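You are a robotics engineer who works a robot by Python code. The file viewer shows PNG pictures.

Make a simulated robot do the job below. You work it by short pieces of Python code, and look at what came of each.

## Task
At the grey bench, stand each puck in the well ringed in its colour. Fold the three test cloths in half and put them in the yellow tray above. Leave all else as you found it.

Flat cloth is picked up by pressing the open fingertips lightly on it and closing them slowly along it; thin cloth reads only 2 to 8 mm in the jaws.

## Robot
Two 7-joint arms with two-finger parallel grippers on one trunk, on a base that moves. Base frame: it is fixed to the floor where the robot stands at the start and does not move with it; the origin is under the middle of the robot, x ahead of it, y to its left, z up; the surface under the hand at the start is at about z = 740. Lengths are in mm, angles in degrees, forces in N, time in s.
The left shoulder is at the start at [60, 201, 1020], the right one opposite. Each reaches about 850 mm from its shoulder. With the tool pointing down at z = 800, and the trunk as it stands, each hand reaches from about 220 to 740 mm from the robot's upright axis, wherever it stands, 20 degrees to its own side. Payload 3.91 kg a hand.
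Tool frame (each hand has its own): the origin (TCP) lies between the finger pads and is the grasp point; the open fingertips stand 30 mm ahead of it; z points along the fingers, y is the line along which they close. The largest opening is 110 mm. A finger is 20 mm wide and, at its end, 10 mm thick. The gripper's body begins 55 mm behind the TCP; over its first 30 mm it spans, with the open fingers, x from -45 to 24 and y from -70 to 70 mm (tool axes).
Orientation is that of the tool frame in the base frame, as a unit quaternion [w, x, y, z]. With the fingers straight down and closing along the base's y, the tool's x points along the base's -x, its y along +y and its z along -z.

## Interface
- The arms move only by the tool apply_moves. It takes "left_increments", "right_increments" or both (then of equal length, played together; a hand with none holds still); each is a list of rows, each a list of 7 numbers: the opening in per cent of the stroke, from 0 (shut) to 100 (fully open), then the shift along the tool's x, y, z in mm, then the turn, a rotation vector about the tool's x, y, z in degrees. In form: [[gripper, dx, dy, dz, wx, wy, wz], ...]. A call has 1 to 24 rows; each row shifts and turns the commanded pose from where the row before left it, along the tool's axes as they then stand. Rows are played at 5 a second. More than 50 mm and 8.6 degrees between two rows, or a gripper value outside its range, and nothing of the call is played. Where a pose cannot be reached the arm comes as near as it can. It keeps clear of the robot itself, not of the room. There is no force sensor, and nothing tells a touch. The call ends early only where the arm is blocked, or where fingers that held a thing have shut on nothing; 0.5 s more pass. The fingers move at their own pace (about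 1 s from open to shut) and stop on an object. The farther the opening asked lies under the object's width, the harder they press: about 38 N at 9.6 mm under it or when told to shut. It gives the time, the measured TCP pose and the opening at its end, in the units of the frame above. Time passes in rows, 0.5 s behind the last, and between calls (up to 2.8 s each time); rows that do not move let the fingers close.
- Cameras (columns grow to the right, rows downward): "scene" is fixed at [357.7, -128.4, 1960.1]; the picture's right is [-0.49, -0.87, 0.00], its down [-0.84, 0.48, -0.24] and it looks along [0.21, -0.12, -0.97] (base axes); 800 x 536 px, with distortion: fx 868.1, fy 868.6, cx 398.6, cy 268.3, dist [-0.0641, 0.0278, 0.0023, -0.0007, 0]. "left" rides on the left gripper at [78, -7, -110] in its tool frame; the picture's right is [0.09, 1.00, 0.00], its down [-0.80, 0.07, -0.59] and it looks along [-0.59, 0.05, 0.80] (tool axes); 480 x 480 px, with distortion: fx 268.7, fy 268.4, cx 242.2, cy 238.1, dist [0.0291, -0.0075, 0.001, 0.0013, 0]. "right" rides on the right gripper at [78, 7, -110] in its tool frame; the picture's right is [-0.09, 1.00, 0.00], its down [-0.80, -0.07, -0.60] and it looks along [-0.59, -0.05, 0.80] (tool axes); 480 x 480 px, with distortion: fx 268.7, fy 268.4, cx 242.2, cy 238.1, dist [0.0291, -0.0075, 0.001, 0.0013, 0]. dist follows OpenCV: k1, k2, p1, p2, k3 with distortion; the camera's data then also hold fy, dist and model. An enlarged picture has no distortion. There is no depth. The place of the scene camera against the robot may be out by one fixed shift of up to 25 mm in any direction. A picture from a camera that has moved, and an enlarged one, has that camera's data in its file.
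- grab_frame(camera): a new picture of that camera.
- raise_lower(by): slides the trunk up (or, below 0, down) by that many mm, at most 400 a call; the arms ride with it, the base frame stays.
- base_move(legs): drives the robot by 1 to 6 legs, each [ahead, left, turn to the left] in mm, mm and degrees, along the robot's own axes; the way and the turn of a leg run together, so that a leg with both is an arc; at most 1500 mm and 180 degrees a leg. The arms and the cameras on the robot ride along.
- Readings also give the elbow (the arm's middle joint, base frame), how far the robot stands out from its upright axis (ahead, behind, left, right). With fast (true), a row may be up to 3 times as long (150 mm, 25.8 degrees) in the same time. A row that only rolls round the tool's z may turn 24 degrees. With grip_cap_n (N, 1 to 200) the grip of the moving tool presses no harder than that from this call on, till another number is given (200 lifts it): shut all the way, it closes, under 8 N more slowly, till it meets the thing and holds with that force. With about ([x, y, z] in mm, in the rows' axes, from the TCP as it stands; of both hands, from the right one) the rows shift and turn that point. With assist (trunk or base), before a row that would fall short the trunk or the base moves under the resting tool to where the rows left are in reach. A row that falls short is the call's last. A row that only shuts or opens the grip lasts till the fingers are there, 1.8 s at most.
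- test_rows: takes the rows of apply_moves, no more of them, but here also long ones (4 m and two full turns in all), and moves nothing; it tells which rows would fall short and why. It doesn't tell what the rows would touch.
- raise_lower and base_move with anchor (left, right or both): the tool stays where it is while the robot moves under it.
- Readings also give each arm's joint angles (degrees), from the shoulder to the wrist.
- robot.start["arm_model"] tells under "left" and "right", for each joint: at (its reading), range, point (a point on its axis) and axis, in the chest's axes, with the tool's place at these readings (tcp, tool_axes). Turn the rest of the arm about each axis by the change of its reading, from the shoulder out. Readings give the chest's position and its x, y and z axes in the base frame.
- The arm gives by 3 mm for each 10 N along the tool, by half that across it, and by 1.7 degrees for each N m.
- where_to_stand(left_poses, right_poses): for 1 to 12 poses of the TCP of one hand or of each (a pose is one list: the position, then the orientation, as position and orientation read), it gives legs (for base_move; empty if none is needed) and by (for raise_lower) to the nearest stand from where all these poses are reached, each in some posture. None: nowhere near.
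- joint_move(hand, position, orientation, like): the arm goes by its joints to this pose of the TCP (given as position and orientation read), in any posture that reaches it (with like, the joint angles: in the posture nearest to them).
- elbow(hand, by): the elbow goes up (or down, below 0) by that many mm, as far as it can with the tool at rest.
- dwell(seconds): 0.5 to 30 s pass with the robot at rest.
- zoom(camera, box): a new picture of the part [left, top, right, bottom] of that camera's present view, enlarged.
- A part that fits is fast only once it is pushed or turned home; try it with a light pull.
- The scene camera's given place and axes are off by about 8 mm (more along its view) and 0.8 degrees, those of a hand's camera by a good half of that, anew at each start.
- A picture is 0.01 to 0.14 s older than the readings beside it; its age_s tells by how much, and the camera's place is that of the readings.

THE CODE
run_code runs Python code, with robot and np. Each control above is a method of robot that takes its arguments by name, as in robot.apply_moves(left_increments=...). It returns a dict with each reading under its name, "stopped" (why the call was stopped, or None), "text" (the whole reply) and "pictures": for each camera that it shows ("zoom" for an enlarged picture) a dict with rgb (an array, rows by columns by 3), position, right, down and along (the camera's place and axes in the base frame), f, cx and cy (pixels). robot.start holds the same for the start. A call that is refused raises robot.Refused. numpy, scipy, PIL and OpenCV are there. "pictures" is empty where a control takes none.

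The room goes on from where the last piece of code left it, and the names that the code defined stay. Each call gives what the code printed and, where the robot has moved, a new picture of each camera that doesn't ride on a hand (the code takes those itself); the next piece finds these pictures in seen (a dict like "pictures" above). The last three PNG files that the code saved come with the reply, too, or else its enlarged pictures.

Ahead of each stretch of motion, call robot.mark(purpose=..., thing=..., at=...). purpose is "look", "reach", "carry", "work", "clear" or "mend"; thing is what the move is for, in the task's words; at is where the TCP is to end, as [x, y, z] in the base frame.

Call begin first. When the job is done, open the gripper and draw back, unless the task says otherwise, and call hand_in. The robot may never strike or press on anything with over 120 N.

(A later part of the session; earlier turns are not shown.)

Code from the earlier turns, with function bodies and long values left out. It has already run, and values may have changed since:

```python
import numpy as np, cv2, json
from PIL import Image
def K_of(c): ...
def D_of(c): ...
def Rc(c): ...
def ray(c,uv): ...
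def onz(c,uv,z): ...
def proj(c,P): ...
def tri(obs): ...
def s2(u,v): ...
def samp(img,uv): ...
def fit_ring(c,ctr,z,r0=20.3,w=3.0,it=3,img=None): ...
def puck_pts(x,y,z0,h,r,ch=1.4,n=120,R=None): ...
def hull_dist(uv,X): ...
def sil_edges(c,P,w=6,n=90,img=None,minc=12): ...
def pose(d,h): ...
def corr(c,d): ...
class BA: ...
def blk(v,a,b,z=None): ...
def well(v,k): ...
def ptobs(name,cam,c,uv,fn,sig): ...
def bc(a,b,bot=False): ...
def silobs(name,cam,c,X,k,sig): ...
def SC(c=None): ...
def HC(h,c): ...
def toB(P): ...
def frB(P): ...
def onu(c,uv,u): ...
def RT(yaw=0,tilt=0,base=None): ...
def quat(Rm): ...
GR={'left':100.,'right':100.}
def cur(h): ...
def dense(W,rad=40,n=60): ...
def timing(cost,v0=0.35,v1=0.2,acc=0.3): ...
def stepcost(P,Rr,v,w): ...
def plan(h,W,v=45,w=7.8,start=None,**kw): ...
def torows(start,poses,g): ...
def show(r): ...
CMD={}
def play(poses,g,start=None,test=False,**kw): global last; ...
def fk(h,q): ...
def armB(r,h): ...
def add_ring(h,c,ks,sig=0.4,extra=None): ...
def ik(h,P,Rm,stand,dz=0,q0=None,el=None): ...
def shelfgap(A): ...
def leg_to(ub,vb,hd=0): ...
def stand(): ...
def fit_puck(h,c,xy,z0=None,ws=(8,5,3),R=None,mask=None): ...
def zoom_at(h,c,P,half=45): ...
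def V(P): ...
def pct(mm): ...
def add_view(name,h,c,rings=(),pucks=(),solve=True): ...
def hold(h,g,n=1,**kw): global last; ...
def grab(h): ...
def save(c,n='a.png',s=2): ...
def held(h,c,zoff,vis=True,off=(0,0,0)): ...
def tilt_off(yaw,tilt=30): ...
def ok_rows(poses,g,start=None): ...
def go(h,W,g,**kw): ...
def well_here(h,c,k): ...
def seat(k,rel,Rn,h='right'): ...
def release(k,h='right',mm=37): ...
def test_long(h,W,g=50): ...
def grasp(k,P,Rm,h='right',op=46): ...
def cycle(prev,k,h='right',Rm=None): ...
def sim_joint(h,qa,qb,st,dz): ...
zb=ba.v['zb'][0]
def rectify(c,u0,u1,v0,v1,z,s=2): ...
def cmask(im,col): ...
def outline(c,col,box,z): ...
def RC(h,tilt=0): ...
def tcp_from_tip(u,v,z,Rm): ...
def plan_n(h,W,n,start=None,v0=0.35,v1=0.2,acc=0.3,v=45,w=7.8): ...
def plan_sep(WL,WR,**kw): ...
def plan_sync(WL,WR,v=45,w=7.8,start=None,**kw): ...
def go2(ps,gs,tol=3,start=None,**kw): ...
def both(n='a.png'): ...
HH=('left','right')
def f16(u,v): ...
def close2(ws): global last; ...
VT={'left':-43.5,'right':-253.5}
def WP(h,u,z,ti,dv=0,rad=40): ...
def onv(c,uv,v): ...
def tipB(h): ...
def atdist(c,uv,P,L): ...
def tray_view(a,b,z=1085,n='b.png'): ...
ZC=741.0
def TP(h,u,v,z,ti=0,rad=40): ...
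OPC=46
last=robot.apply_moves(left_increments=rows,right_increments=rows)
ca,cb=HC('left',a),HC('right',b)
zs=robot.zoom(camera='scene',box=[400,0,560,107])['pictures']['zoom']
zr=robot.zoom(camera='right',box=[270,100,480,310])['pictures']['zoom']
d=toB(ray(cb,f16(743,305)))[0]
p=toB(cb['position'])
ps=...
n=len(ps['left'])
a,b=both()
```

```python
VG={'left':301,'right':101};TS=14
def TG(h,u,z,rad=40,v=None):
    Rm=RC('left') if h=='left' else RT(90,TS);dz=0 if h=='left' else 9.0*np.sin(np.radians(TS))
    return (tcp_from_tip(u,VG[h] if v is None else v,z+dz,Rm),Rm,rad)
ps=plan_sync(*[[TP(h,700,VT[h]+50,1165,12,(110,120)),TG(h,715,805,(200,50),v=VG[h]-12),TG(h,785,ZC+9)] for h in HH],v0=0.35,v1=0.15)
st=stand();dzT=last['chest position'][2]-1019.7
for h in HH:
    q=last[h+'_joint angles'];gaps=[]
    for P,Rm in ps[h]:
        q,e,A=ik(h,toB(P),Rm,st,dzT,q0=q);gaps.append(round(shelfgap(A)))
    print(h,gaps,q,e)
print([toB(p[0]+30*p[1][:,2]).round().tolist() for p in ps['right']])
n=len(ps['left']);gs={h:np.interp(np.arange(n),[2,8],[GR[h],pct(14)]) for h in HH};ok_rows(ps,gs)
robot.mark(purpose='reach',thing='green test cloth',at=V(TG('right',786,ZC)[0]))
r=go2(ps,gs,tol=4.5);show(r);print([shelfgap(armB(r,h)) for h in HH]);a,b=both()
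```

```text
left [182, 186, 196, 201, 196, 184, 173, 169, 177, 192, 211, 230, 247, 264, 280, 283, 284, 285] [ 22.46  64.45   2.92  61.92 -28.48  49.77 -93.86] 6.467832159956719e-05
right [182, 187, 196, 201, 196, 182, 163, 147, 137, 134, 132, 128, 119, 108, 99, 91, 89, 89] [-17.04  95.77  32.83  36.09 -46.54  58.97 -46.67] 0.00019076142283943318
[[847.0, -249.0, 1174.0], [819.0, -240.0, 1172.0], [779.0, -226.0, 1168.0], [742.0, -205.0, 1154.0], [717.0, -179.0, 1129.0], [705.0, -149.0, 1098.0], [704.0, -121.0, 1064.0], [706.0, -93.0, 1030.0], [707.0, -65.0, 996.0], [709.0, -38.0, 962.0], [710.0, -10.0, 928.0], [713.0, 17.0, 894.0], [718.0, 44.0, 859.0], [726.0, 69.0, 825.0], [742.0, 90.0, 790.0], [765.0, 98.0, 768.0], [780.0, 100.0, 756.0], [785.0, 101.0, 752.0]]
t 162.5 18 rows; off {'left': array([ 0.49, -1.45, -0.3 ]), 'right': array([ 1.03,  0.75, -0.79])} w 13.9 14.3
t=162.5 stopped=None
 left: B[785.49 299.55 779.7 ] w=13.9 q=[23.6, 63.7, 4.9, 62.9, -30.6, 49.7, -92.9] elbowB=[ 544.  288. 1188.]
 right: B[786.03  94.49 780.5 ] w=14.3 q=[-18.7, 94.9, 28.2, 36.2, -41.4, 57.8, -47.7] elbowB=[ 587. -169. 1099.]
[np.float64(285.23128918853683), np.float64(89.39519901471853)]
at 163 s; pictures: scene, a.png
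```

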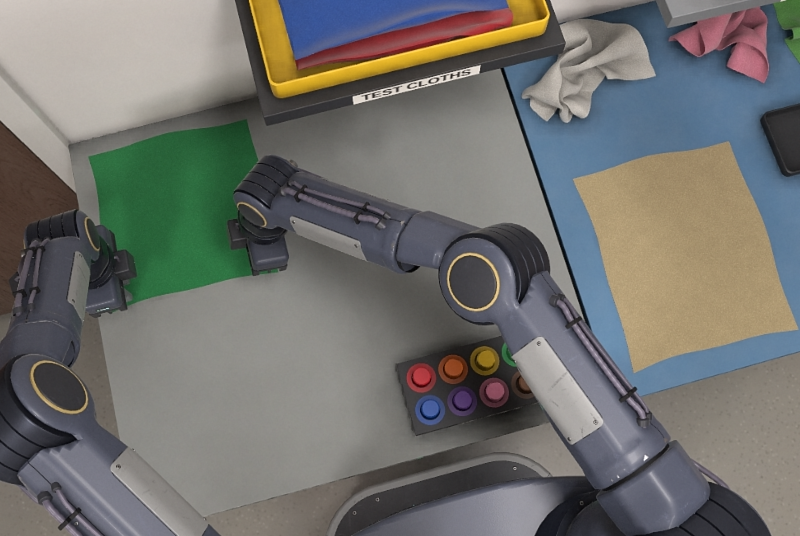

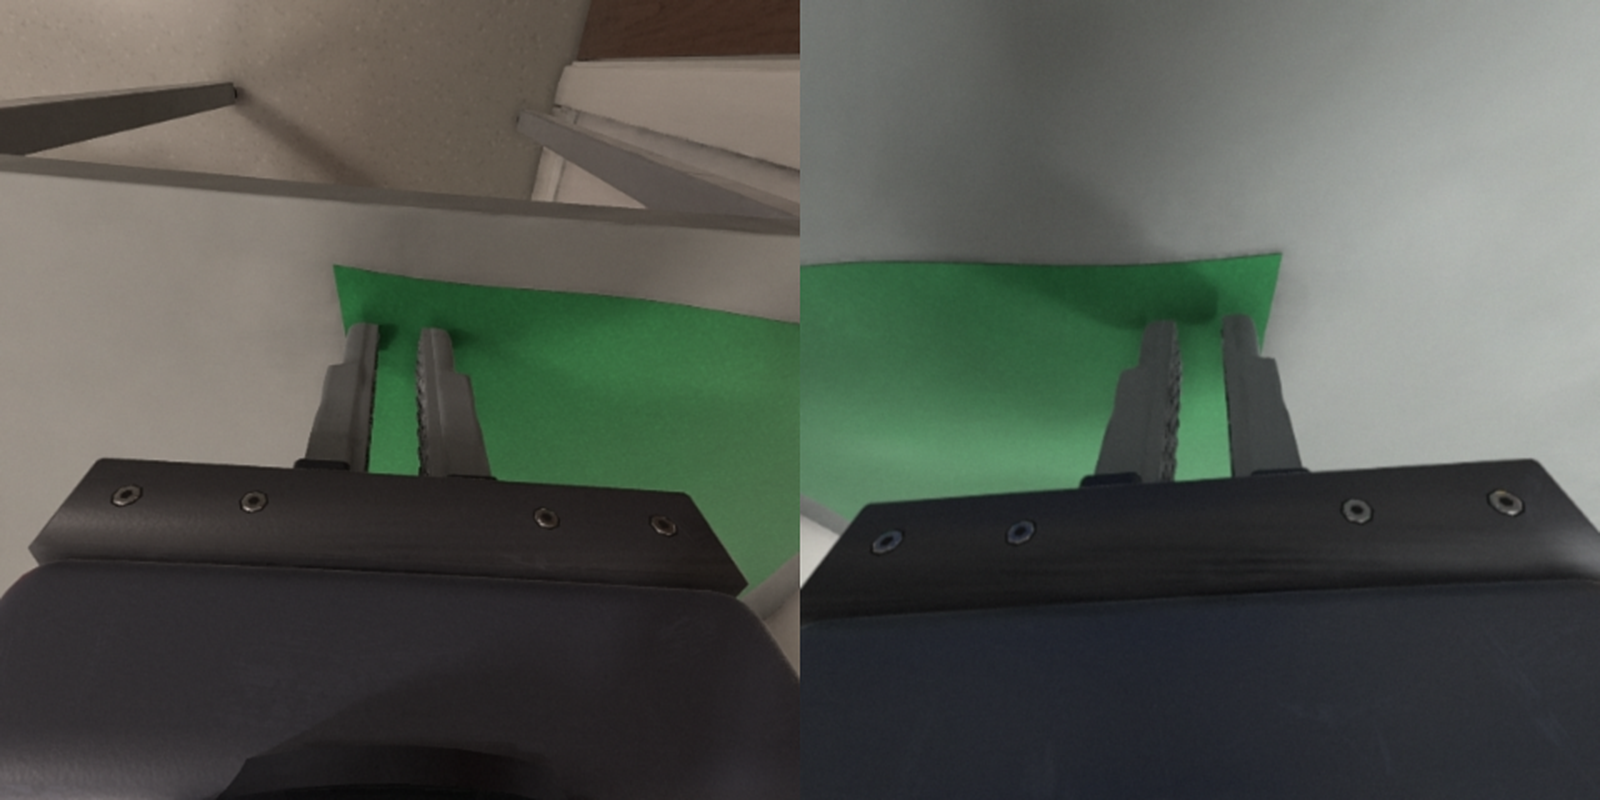

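```python
robot.mark(purpose='work',thing='green test cloth',at=V(TG('right',626,ZC)[0]))
p1=plan_sync(*[[TG(h,786,ZC-2.3)] for h in HH],v=8)
S_={h:p1[h][-1] for h in HH}
p2=plan_sync(*[[TG(h,626,ZC-2.3)] for h in HH],v=22,start=S_,v0=0.2,acc=0.25)
ps={h:p1[h]+p2[h] for h in HH}
r=go2(ps,pct(14),tol=5.5);show(r);a,b=both()
```

```text
t 165.9 15 rows; off {'left': array([1.84, 0.27, 2.5 ]), 'right': array([0.67, 0.36, 2.21])} w 13.9 14.3
t=165.9 stopped=None
 left: B[627.84 301.27 771.2 ] w=13.9 q=[27.6, 48.7, -3.0, 100.7, -37.5, 24.7, -86.5] elbowB=[ 491.  310. 1260.]
 right: B[626.67  94.1  772.2 ] w=14.3 q=[-23.8, 80.2, 18.4, 80.8, -49.7, 31.9, -16.4] elbowB=[ 573. -174. 1191.]
at 166 s; pictures: scene, a.png
```

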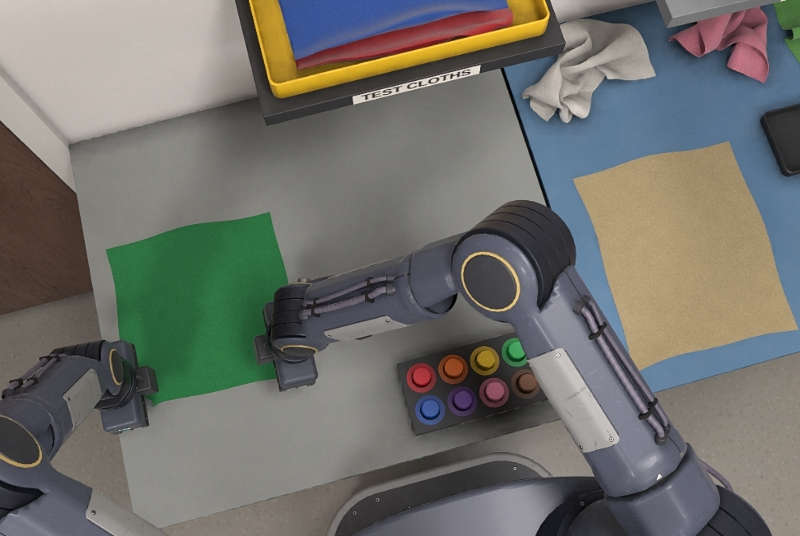

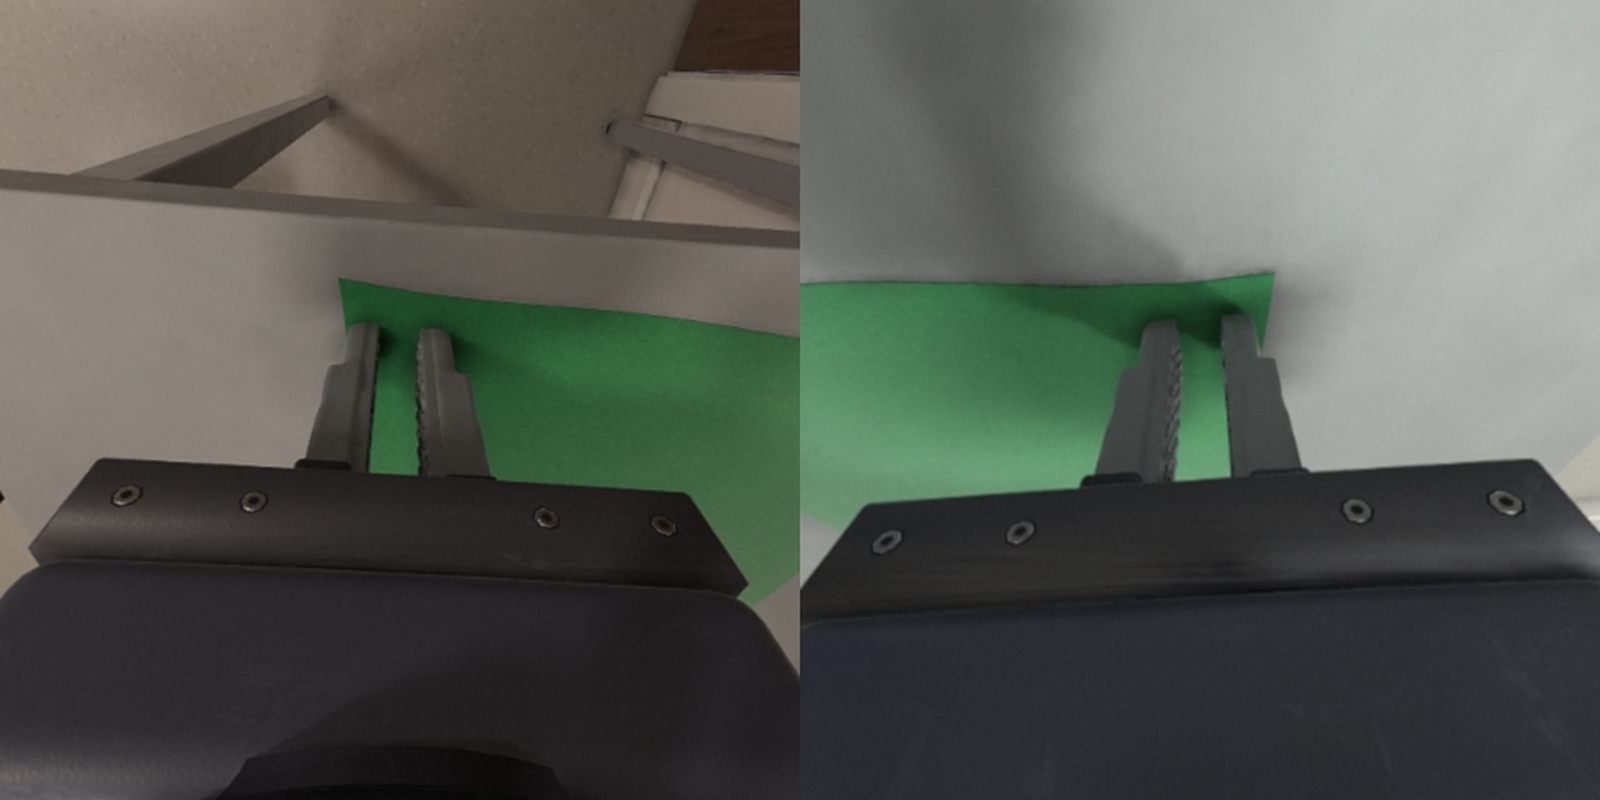

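```python
ca,cb=HC('left',a),HC('right',b)
nl=toB(onz(ca,f16(339,277),zb+3))[0];nr=toB(onz(cb,f16(475,271),zb+3))[0]
z=robot.zoom(camera='scene',box=[85,170,305,318])['pictures']['zoom']
im,U,Vv=rectify(SC(z),780,890,50,345,zb+3,s=3);m=cmask(im,'green');uu,vv=np.meshgrid(U,Vv,indexing='ij');u,v=uu[m],vv[m]
fl=np.array([u[(u+v).argmax()],v[(u+v).argmax()]]);fr=np.array([u[(u-v).argmax()],v[(u-v).argmax()]]);print(nl,nr,fl,fr)
ml=(nl[:2]+fl)/2;mr=(nr[:2]+fr)/2;print('mid',ml,mr)
GG={'left':(ml[0]+2,ml[1]-23.5),'right':(mr[0]+0.5,mr[1]+15)};print(GG)
robot.mark(purpose='reach',thing='green test cloth',at=V(TP('right',*GG['right'],ZC)[0]))
S_={h:CMD[h] for h in HH}
ps=plan_sync(*[[TG(h,630,ZC+20,(12,25)),TP(h,GG[h][0]-5,GG[h][1],ZC+20,0,(25,8)),TP(h,*GG[h],ZC+7)] for h in HH],v=32,start=S_)
n=len(ps['left']);r=go2(ps,{h:np.interp(np.arange(n),[1,3],[pct(14),pct(OPC)]) for h in HH},tol=4,start=S_);show(r);print([shelfgap(armB(r,h)) for h in HH]);a,b=both()
```

```text
[606.67 327.17 740.57] [602.03  75.76 740.57] [858.   317.67] [852.    69.33]
mid [732.34 322.42] [727.01  72.55]
{'left': (np.float64(734.3356048533587), np.float64(298.9160967561557)), 'right': (np.float64(727.5140789110233), np.float64(87.54535827086613))}
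t 167.8 7 rows; off {'left': array([-0.66,  0.5 , -0.2 ]), 'right': array([-0.99, -0.4 ,  0.9 ])} w 46.2 45.6
t=167.8 stopped=None
 left: B[733.68 299.42 777.8 ] w=46.2 q=[25.4, 57.7, 3.2, 77.3, -32.5, 41.4, -90.3] elbowB=[ 525.  299. 1219.]
 right: B[726.52  87.14 778.9 ] w=45.6 q=[-25.7, 90.7, 20.0, 47.7, -44.3, 61.0, -33.4] elbowB=[ 574. -141. 1137.]
[np.float64(300.114488404287), np.float64(139.30972990555793)]
at 168 s; pictures: scene, a.png
```

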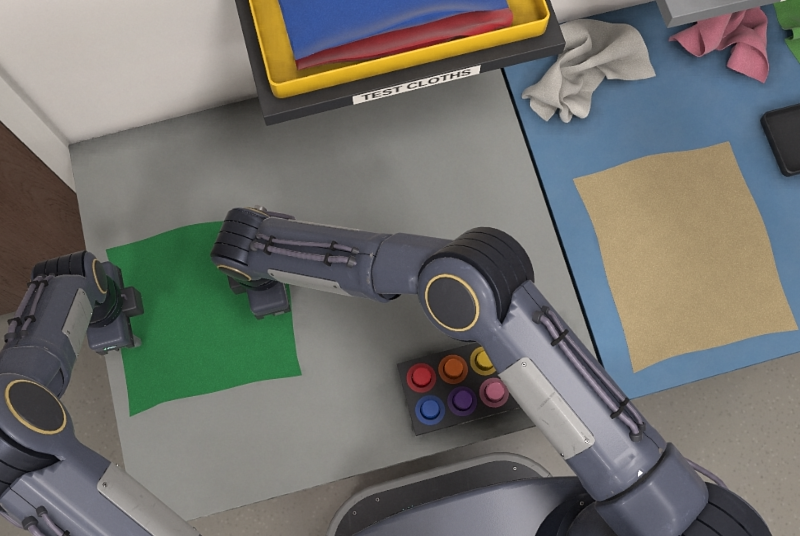

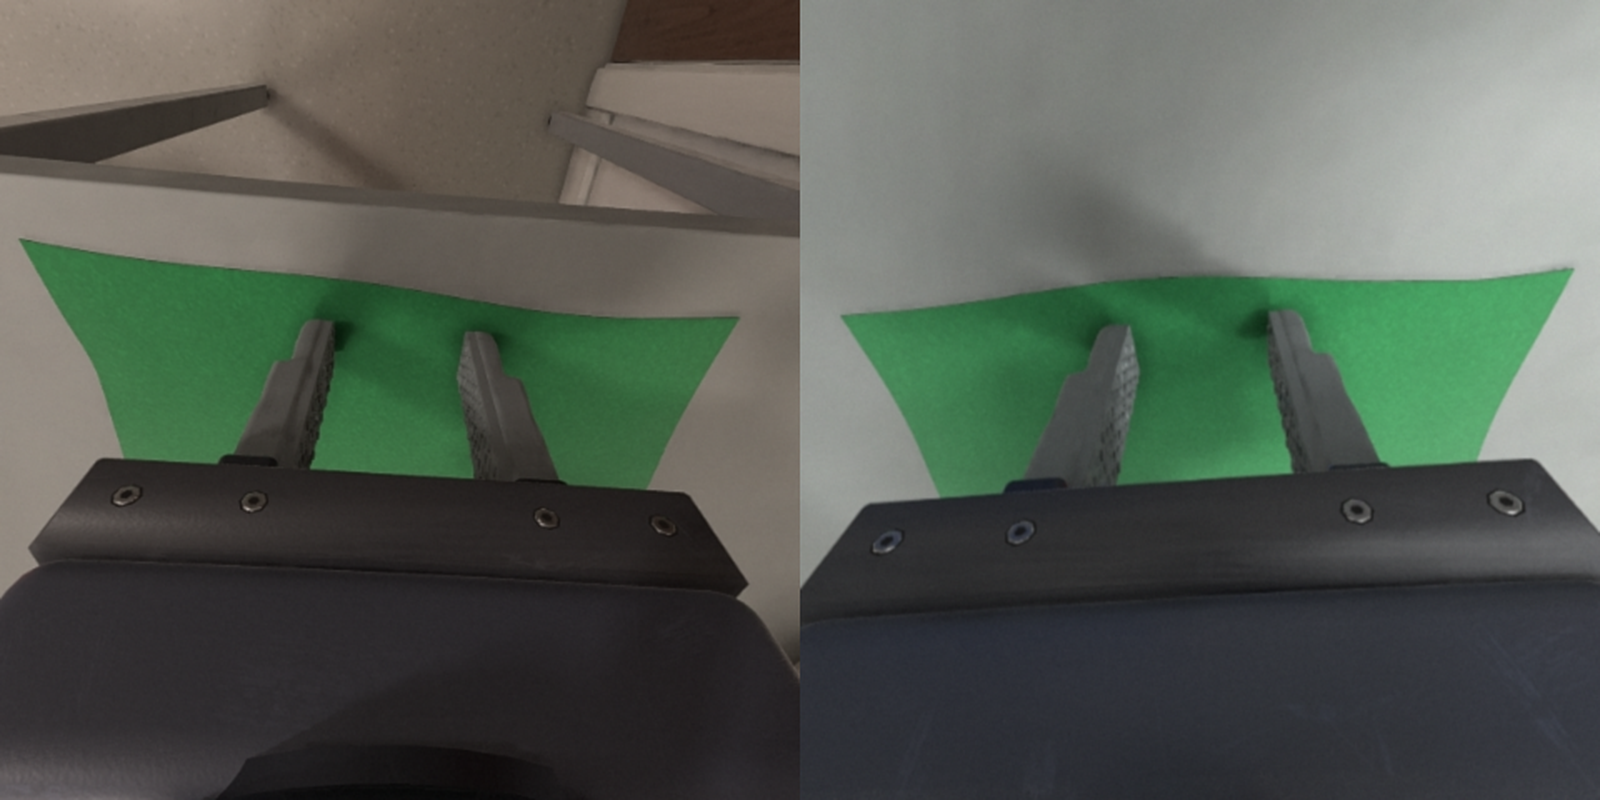

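```python
ca,cb=HC('left',a),HC('right',b)
cl=toB(onz(ca,[f16(19,238),f16(739,317)],zb+3));cr=toB(onz(cb,[f16(41,315),f16(774,268)],zb+3));print(cl,cr,cl.mean(0),cr.mean(0))
GG={'left':(cl.mean(0)[0]+2,GG['left'][1]),'right':(cr.mean(0)[0]+0.8,GG['right'][1])};print(GG)
robot.mark(purpose='work',thing='green test cloth',at=V(TP('right',*GG['right'],ZC)[0]))
ps=plan_sync(*[[TP(h,*GG[h],ZC+3,0,2),TP(h,*GG[h],ZC-3.0)] for h in HH],v=7)
r=go2(ps,pct(OPC),tol=5.5)
r=close2([40,34,28,21,14,7,0]);show(r)
if r['stopped'] and 'left the tool' in r['stopped']:
    w0=min(r['left_gripper_width'],r['right_gripper_width'])
    rows=[[float(pct(w0)),0,0,2.6,0,0,0]]+[[float(pct(w)),0,0,0,0,0,0] for w in(34,28,21,14,7,0) if w<w0-4]
    S_={h:(cur(h)[0]+2.6*cur(h)[1][:,2],cur(h)[1]) for h in HH}
    last=robot.apply_moves(left_increments=rows,right_increments=rows);show(last);CMD.update(S_)
a,b=both()
za=robot.zoom(camera='left',box=[180,150,300,270])['pictures']['zoom'];zb_=robot.zoom(camera='right',box=[180,150,300,270])['pictures']['zoom']
Image.fromarray(np.hstack([za['rgb'],zb_['rgb']])).resize((1440,720),Image.LANCZOS).save('b.png')
```

```text
[[606.72 326.93 740.57]
 [857.41 318.75 740.57]] [[849.98  67.32 740.57]
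 [602.31  76.37 740.57]] [732.06 322.84 740.57] [726.15  71.84 740.57]
{'left': (np.float64(734.0643864460353), np.float64(298.9160967561557)), 'right': (np.float64(726.9465055571052), np.float64(87.54535827086613))}
t 168.8 4 rows; off {'left': array([-0.1 , -0.56,  3.1 ]), 'right': array([0.39, 0.43, 2.6 ])} w 46.2 45.2
t=172.6 stopped=None
 left: B[735.34 298.62 771.1 ] w=2.0 q=[24.9, 58.8, 2.6, 76.6, -32.9, 40.7, -89.4] elbowB=[ 528.  297. 1213.]
 right: B[727.23  88.37 770.6 ] w=2.0 q=[-25.8, 92.2, 19.8, 46.2, -44.4, 60.8, -34.3] elbowB=[ 573. -138. 1129.]
at 173 s; pictures: scene, a.png, b.png
```

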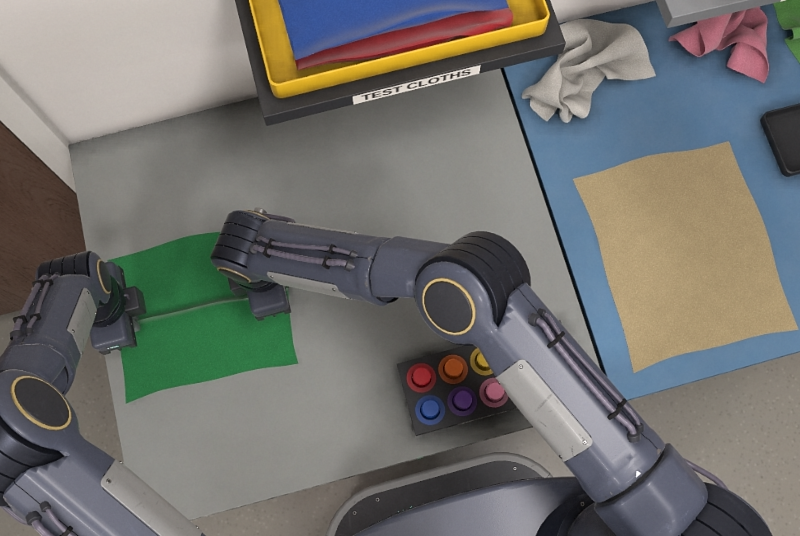

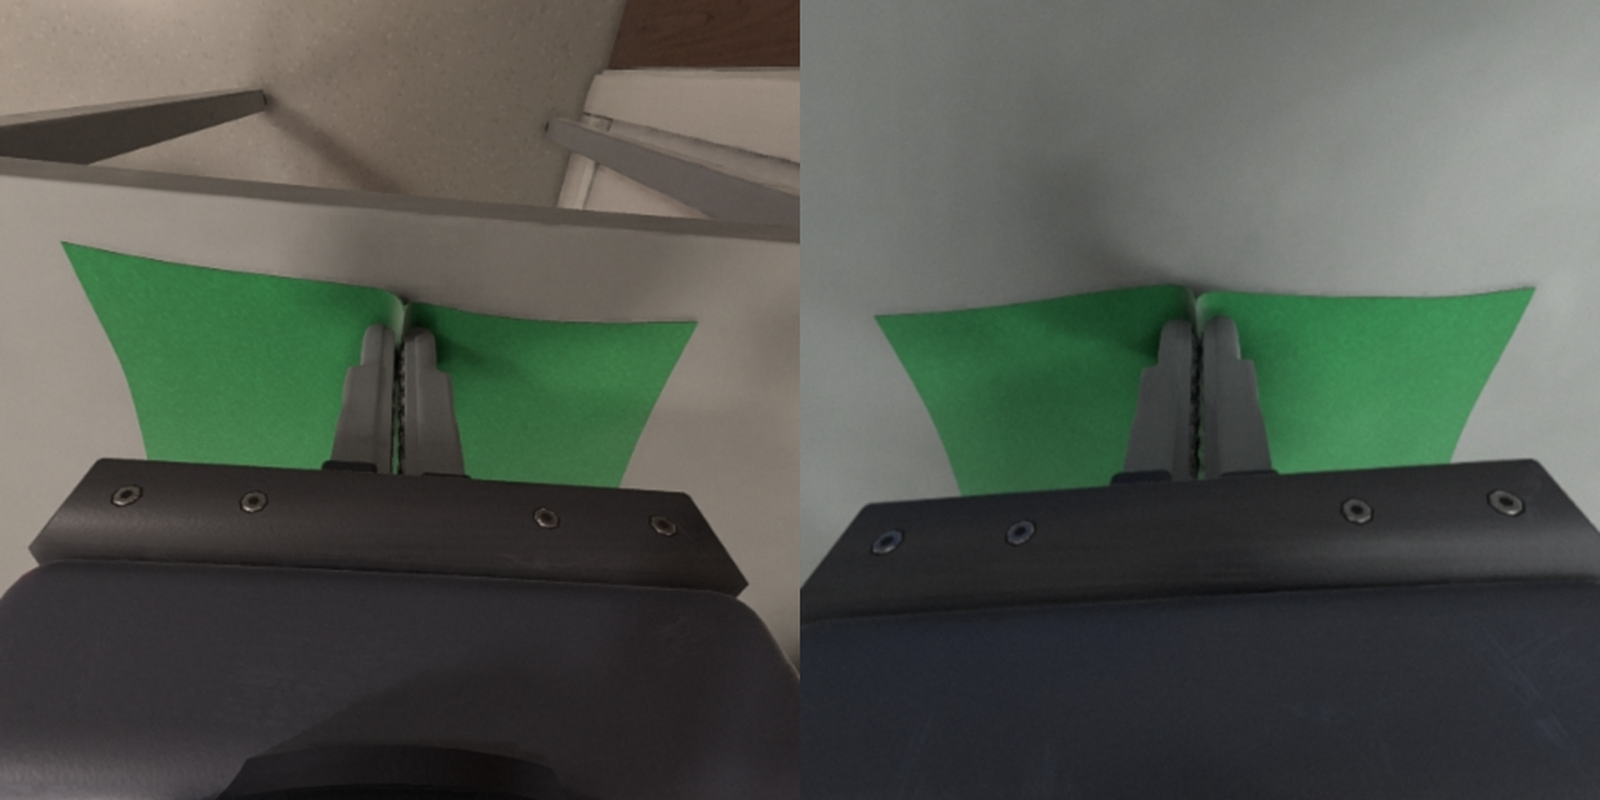

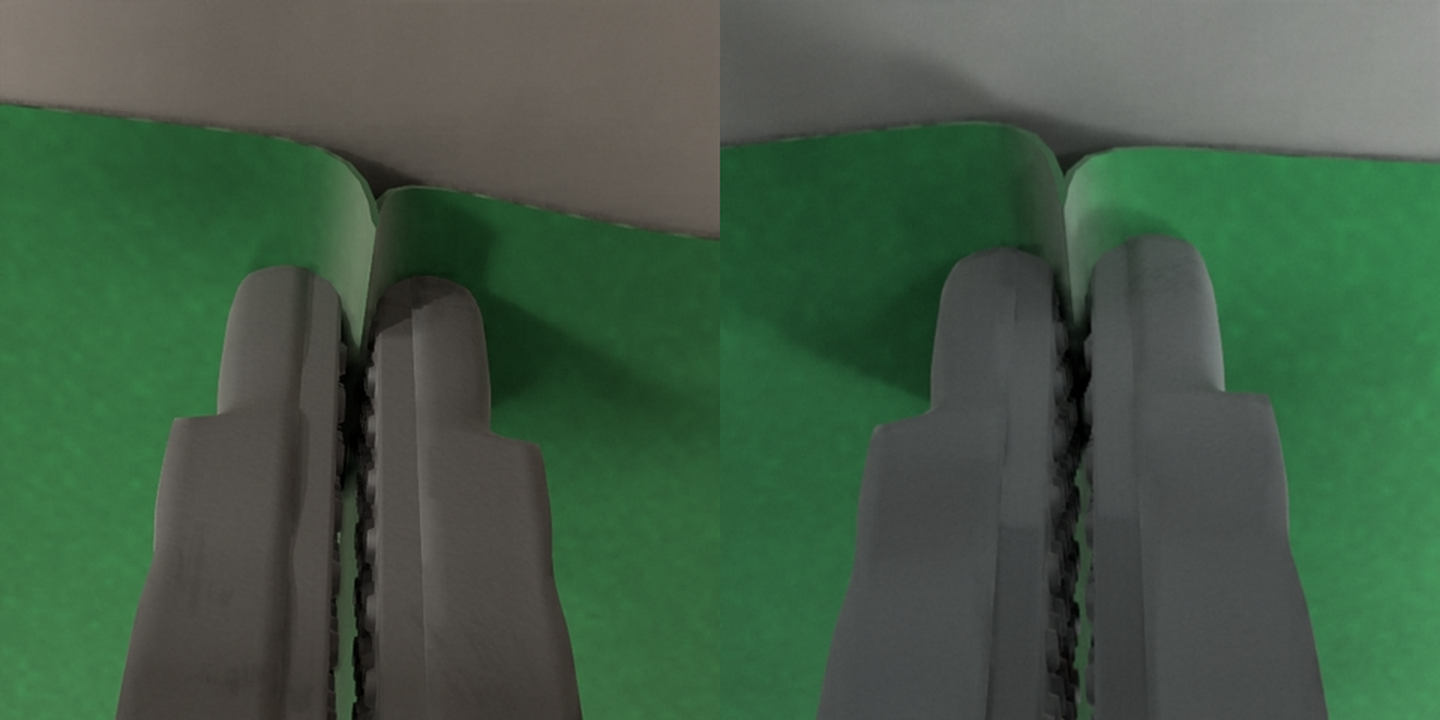

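```python
robot.mark(purpose='work',thing='green test cloth',at=V(TP('right',712,84,890)[0]))
S_={h:CMD[h] for h in HH};vG={'left':298.7,'right':88.4}
ps=plan_sync(*[[TP(h,728+(2.5 if h=='left' else -2.5),vG[h],830,0,40),TP(h,715,vG[h]-10,885)] for h in HH],v=26,start=S_,v0=0.25,acc=0.25,v1=0.5)
r=go2(ps,0,tol=5,start=S_);a,b=both('b.png')
assert min(r['left_gripper_width'],r['right_gripper_width'])>1
robot.mark(purpose='carry',thing='green test cloth',at=V(WP('right',900,1107,28)[0]))
ps=plan_sync(*[[WP(h,695,1252,33,20,(220,110)),WP(h,990,1236,52)] for h in HH],v=38,v0=0.4,v1=0.15,acc=0.2)
print([toB(p[0]+30*p[1][:,2]).round().tolist() for p in ps['right']])
r=go2(ps,0,tol=4.5);show(r);a,b=both()
```

```text
t 174.9 9 rows; off {'left': array([ 0.04, -1.28,  0.7 ]), 'right': array([-0.36,  0.51, -0.6 ])} w 2.0 2.0
[[714.0, 69.0, 895.0], [713.0, 55.0, 912.0], [712.0, 36.0, 934.0], [711.0, 13.0, 961.0], [709.0, -11.0, 989.0], [708.0, -34.0, 1016.0], [706.0, -58.0, 1044.0], [705.0, -81.0, 1072.0], [704.0, -105.0, 1099.0], [704.0, -129.0, 1127.0], [707.0, -152.0, 1155.0], [714.0, -176.0, 1182.0], [726.0, -200.0, 1208.0], [747.0, -221.0, 1231.0], [778.0, -236.0, 1244.0], [815.0, -242.0, 1245.0], [852.0, -244.0, 1243.0], [889.0, -247.0, 1241.0], [924.0, -249.0, 1239.0], [951.0, -251.0, 1238.0], [972.0, -252.0, 1237.0], [984.0, -253.0, 1236.0], [990.0, -254.0, 1236.0]]
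t 180.8 23 rows; off {'left': array([ 1.14, -0.71, -1.87]), 'right': array([-1.4 , -2.07,  0.53])} w 2.0 2.0
t=180.8 stopped=None
 left: B[ 967.5   -44.21 1252.6 ] w=2.0 q=[-22.2, 57.3, 14.9, 27.1, -53.9, 58.8, -61.2] elbowB=[ 531.   83. 1298.]
 right: B[ 964.96 -255.57 1255.  ] w=2.0 q=[-4.5, 45.0, 22.8, 41.9, -52.2, 52.0, -68.6] elbowB=[ 508. -345. 1321.]
at 181 s; pictures: scene, b.png, a.png
```

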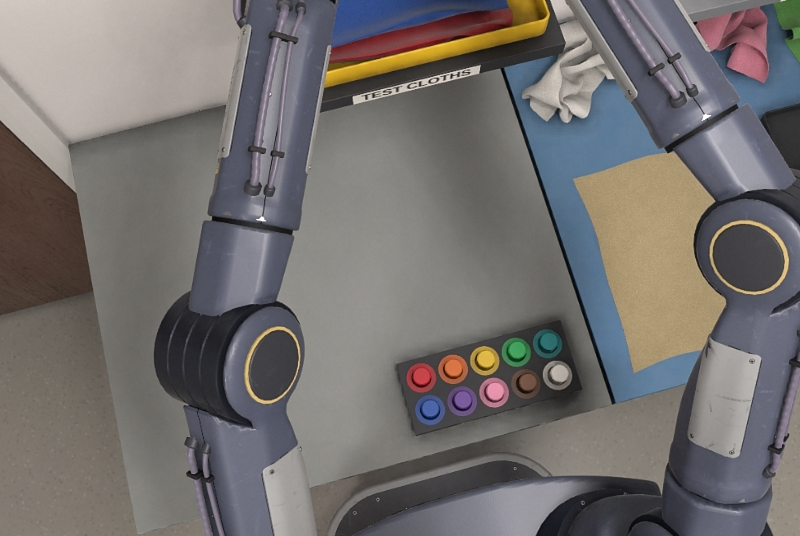

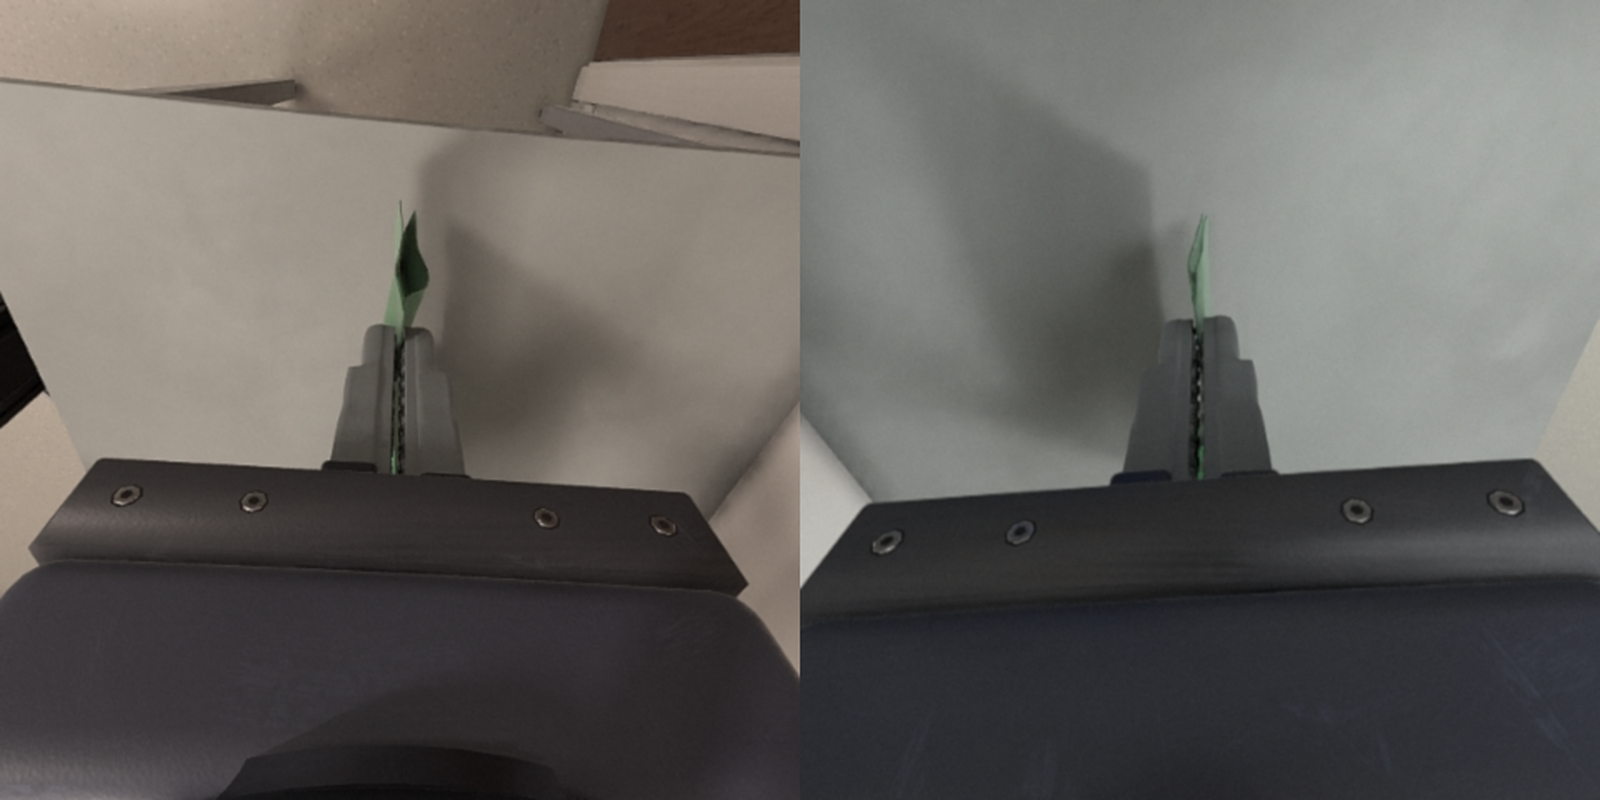

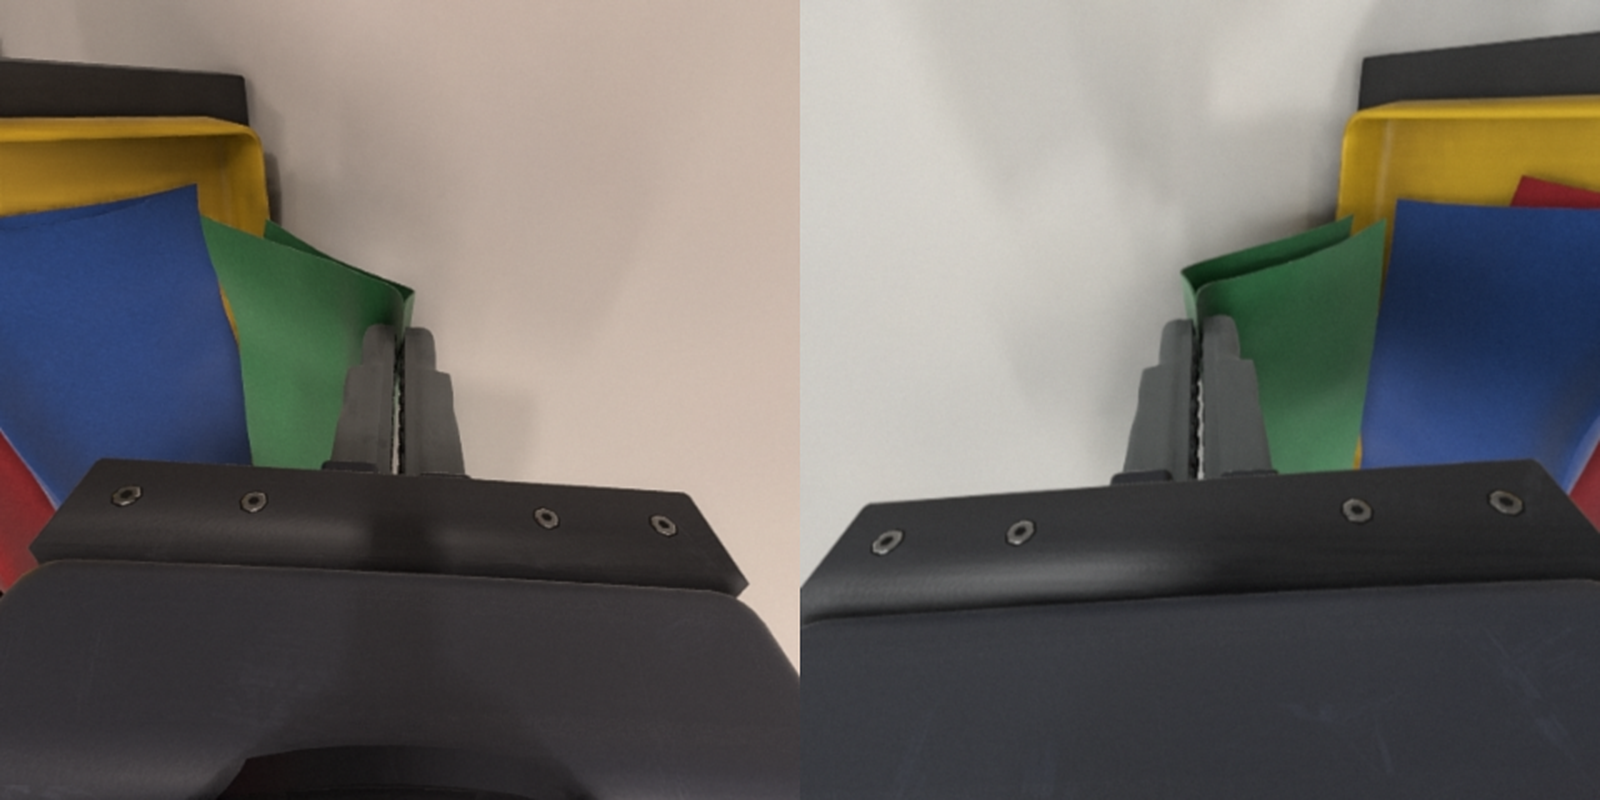

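```python
ca,cb=HC('left',a),HC('right',b);print('tips',tipB('left'),tipB('right'))
print('L near',atdist(ca,f16(200,215),tipB('left'),112),'far',atdist(ca,f16(266,218),tipB('left'),109))
print('R near',atdist(cb,f16(586,219),tipB('right'),110),'far',atdist(cb,f16(553,215),tipB('right'),109))
ps=plan_sync(*[[WP(h,994,1214,52,0,8),WP(h,1005,1199,51,0,8),WP(h,980,1184,45,0,14),WP(h,948,1158,37)] for h in HH],v=14,w=4)
r=go2(ps,0,tol=4);print(tipB('left'),tipB('right'));a,b=both()
```

```text
tips [ 991.02  -44.14 1233.98] [ 988.55 -255.53 1236.46]
L near [ 983.8  -20.4 1124.8] far [1014.7  -25.2 1129.3]
R near [ 992.3 -271.  1127.6] far [1007.6 -271.2 1130.3]
t 184.0 10 rows; off {'left': array([ 0.31,  0.04, -0.56]), 'right': array([ 0.43,  0.73, -0.96])} w 2.0 2.0
[ 948.45  -43.53 1157.55] [ 948.66 -252.79 1157.21]
at 184 s; pictures: scene, a.png
```

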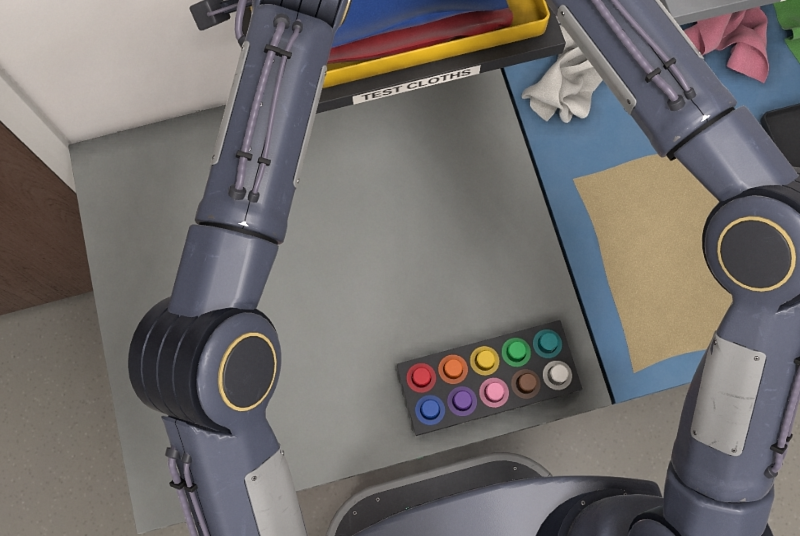

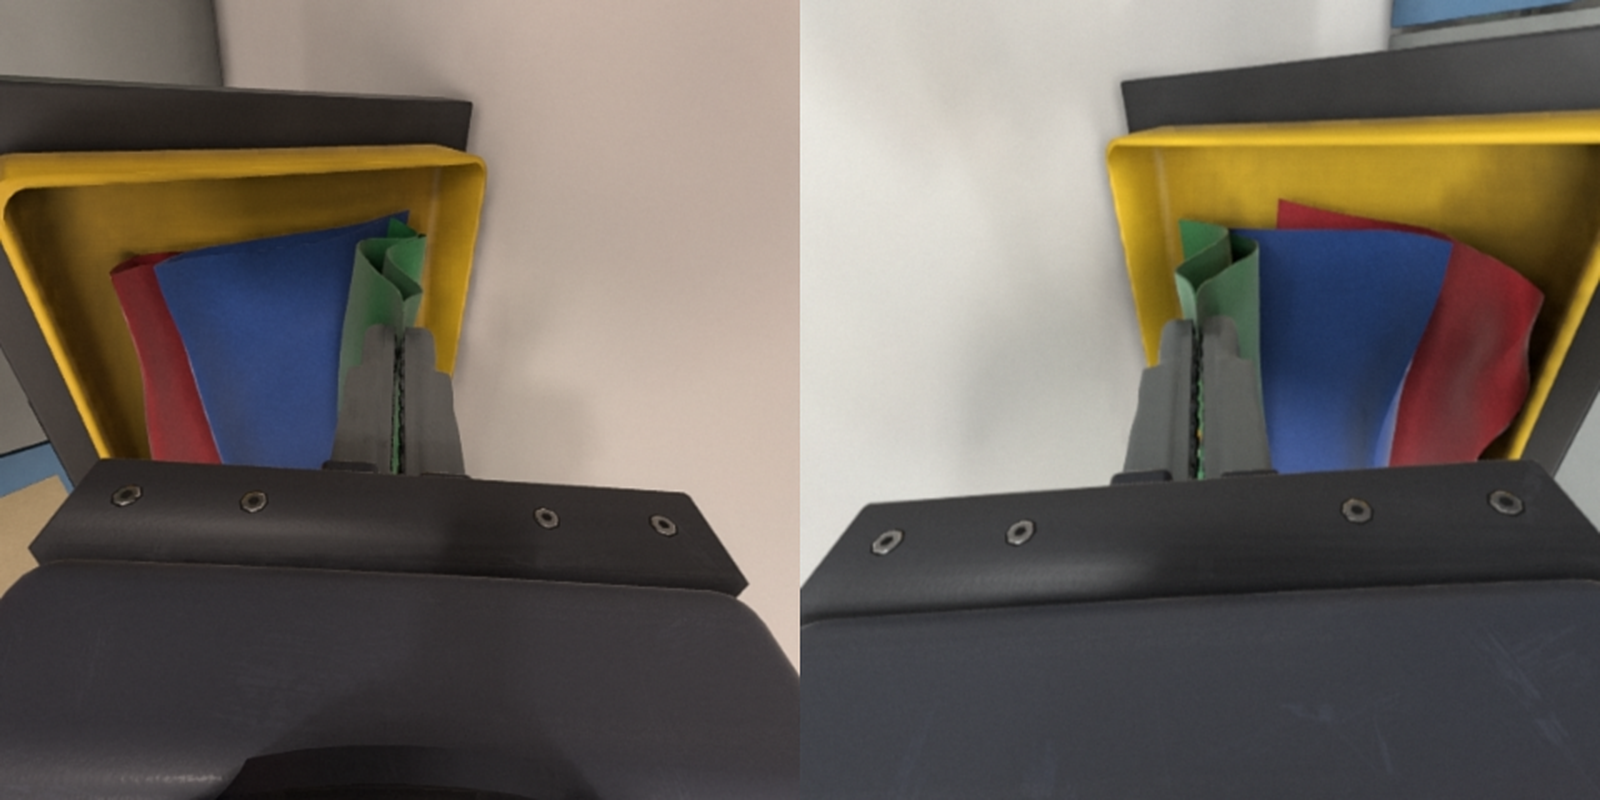

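```python
za=robot.zoom(camera='left',box=[195,110,275,190])['pictures']['zoom'];zb_=robot.zoom(camera='right',box=[210,110,290,190])['pictures']['zoom']
Image.fromarray(np.hstack([za['rgb'],zb_['rgb']])).resize((1600,800),Image.LANCZOS).save('b.png')
ca,cb=HC('left',a),HC('right',b)
print(toB(onz(ca,[f16(388,218),f16(426,234),f16(357,241)],1090)),toB(onz(cb,[f16(378,218),f16(458,243)],1090)))
```

```text
[[ 990.11  -18.23 1090.  ]
 [1015.21  -28.68 1090.  ]
 [ 972.83  -26.86 1090.  ]] [[1012.21 -271.92 1090.  ]
 [ 966.86 -265.12 1090.  ]]
at 185 s; pictures: b.png
```

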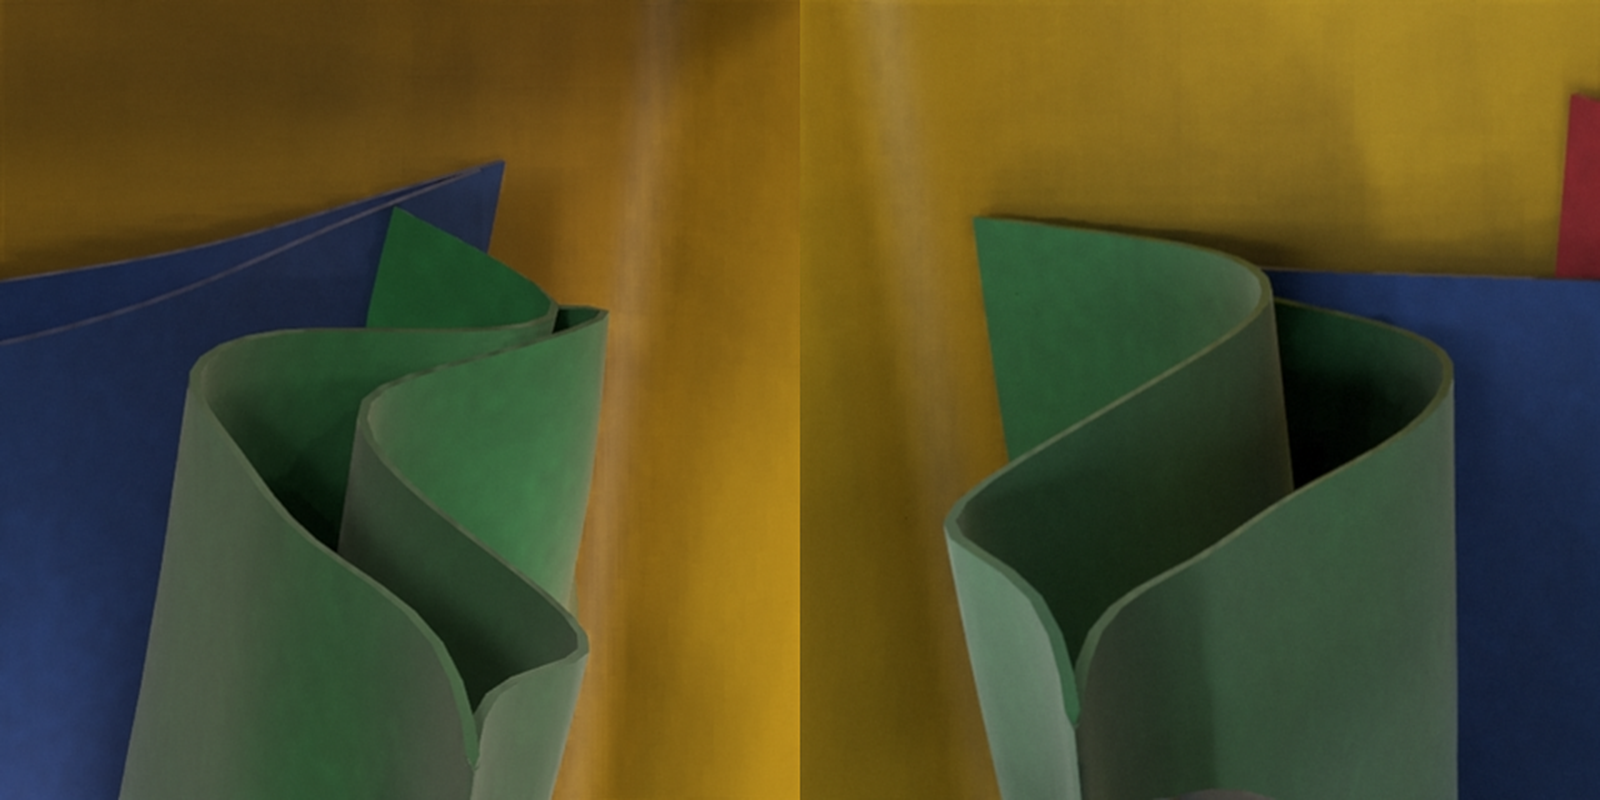

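```python
robot.mark(purpose='mend',thing='green test cloth',at=V(WP('right',997,1219,50)[0]))
ps=plan_sync(*[[WP(h,975,1195,44,0,20),WP(h,990,1224,49,0,6),WP(h,997,1219,50)] for h in HH],v=16,w=4)
r=go2(ps,0,tol=4);print(tipB('left'),tipB('right'));a,b=both()
za=robot.zoom(camera='left',box=[90,90,260,260])['pictures']['zoom'];zb_=robot.zoom(camera='right',box=[220,90,390,260])['pictures']['zoom']
Image.fromarray(np.hstack([za['rgb'],zb_['rgb']])).resize((1600,800),Image.LANCZOS).save('b.png')
```

```text
t 186.7 8 rows; off {'left': array([ 0.8 , -0.21,  0.22]), 'right': array([ 0.19, -0.65,  0.62])} w 2.0 2.0
[ 997.73  -43.54 1219.14] [ 997.1  -254.05 1219.51]
at 187 s; pictures: scene, a.png, b.png
```

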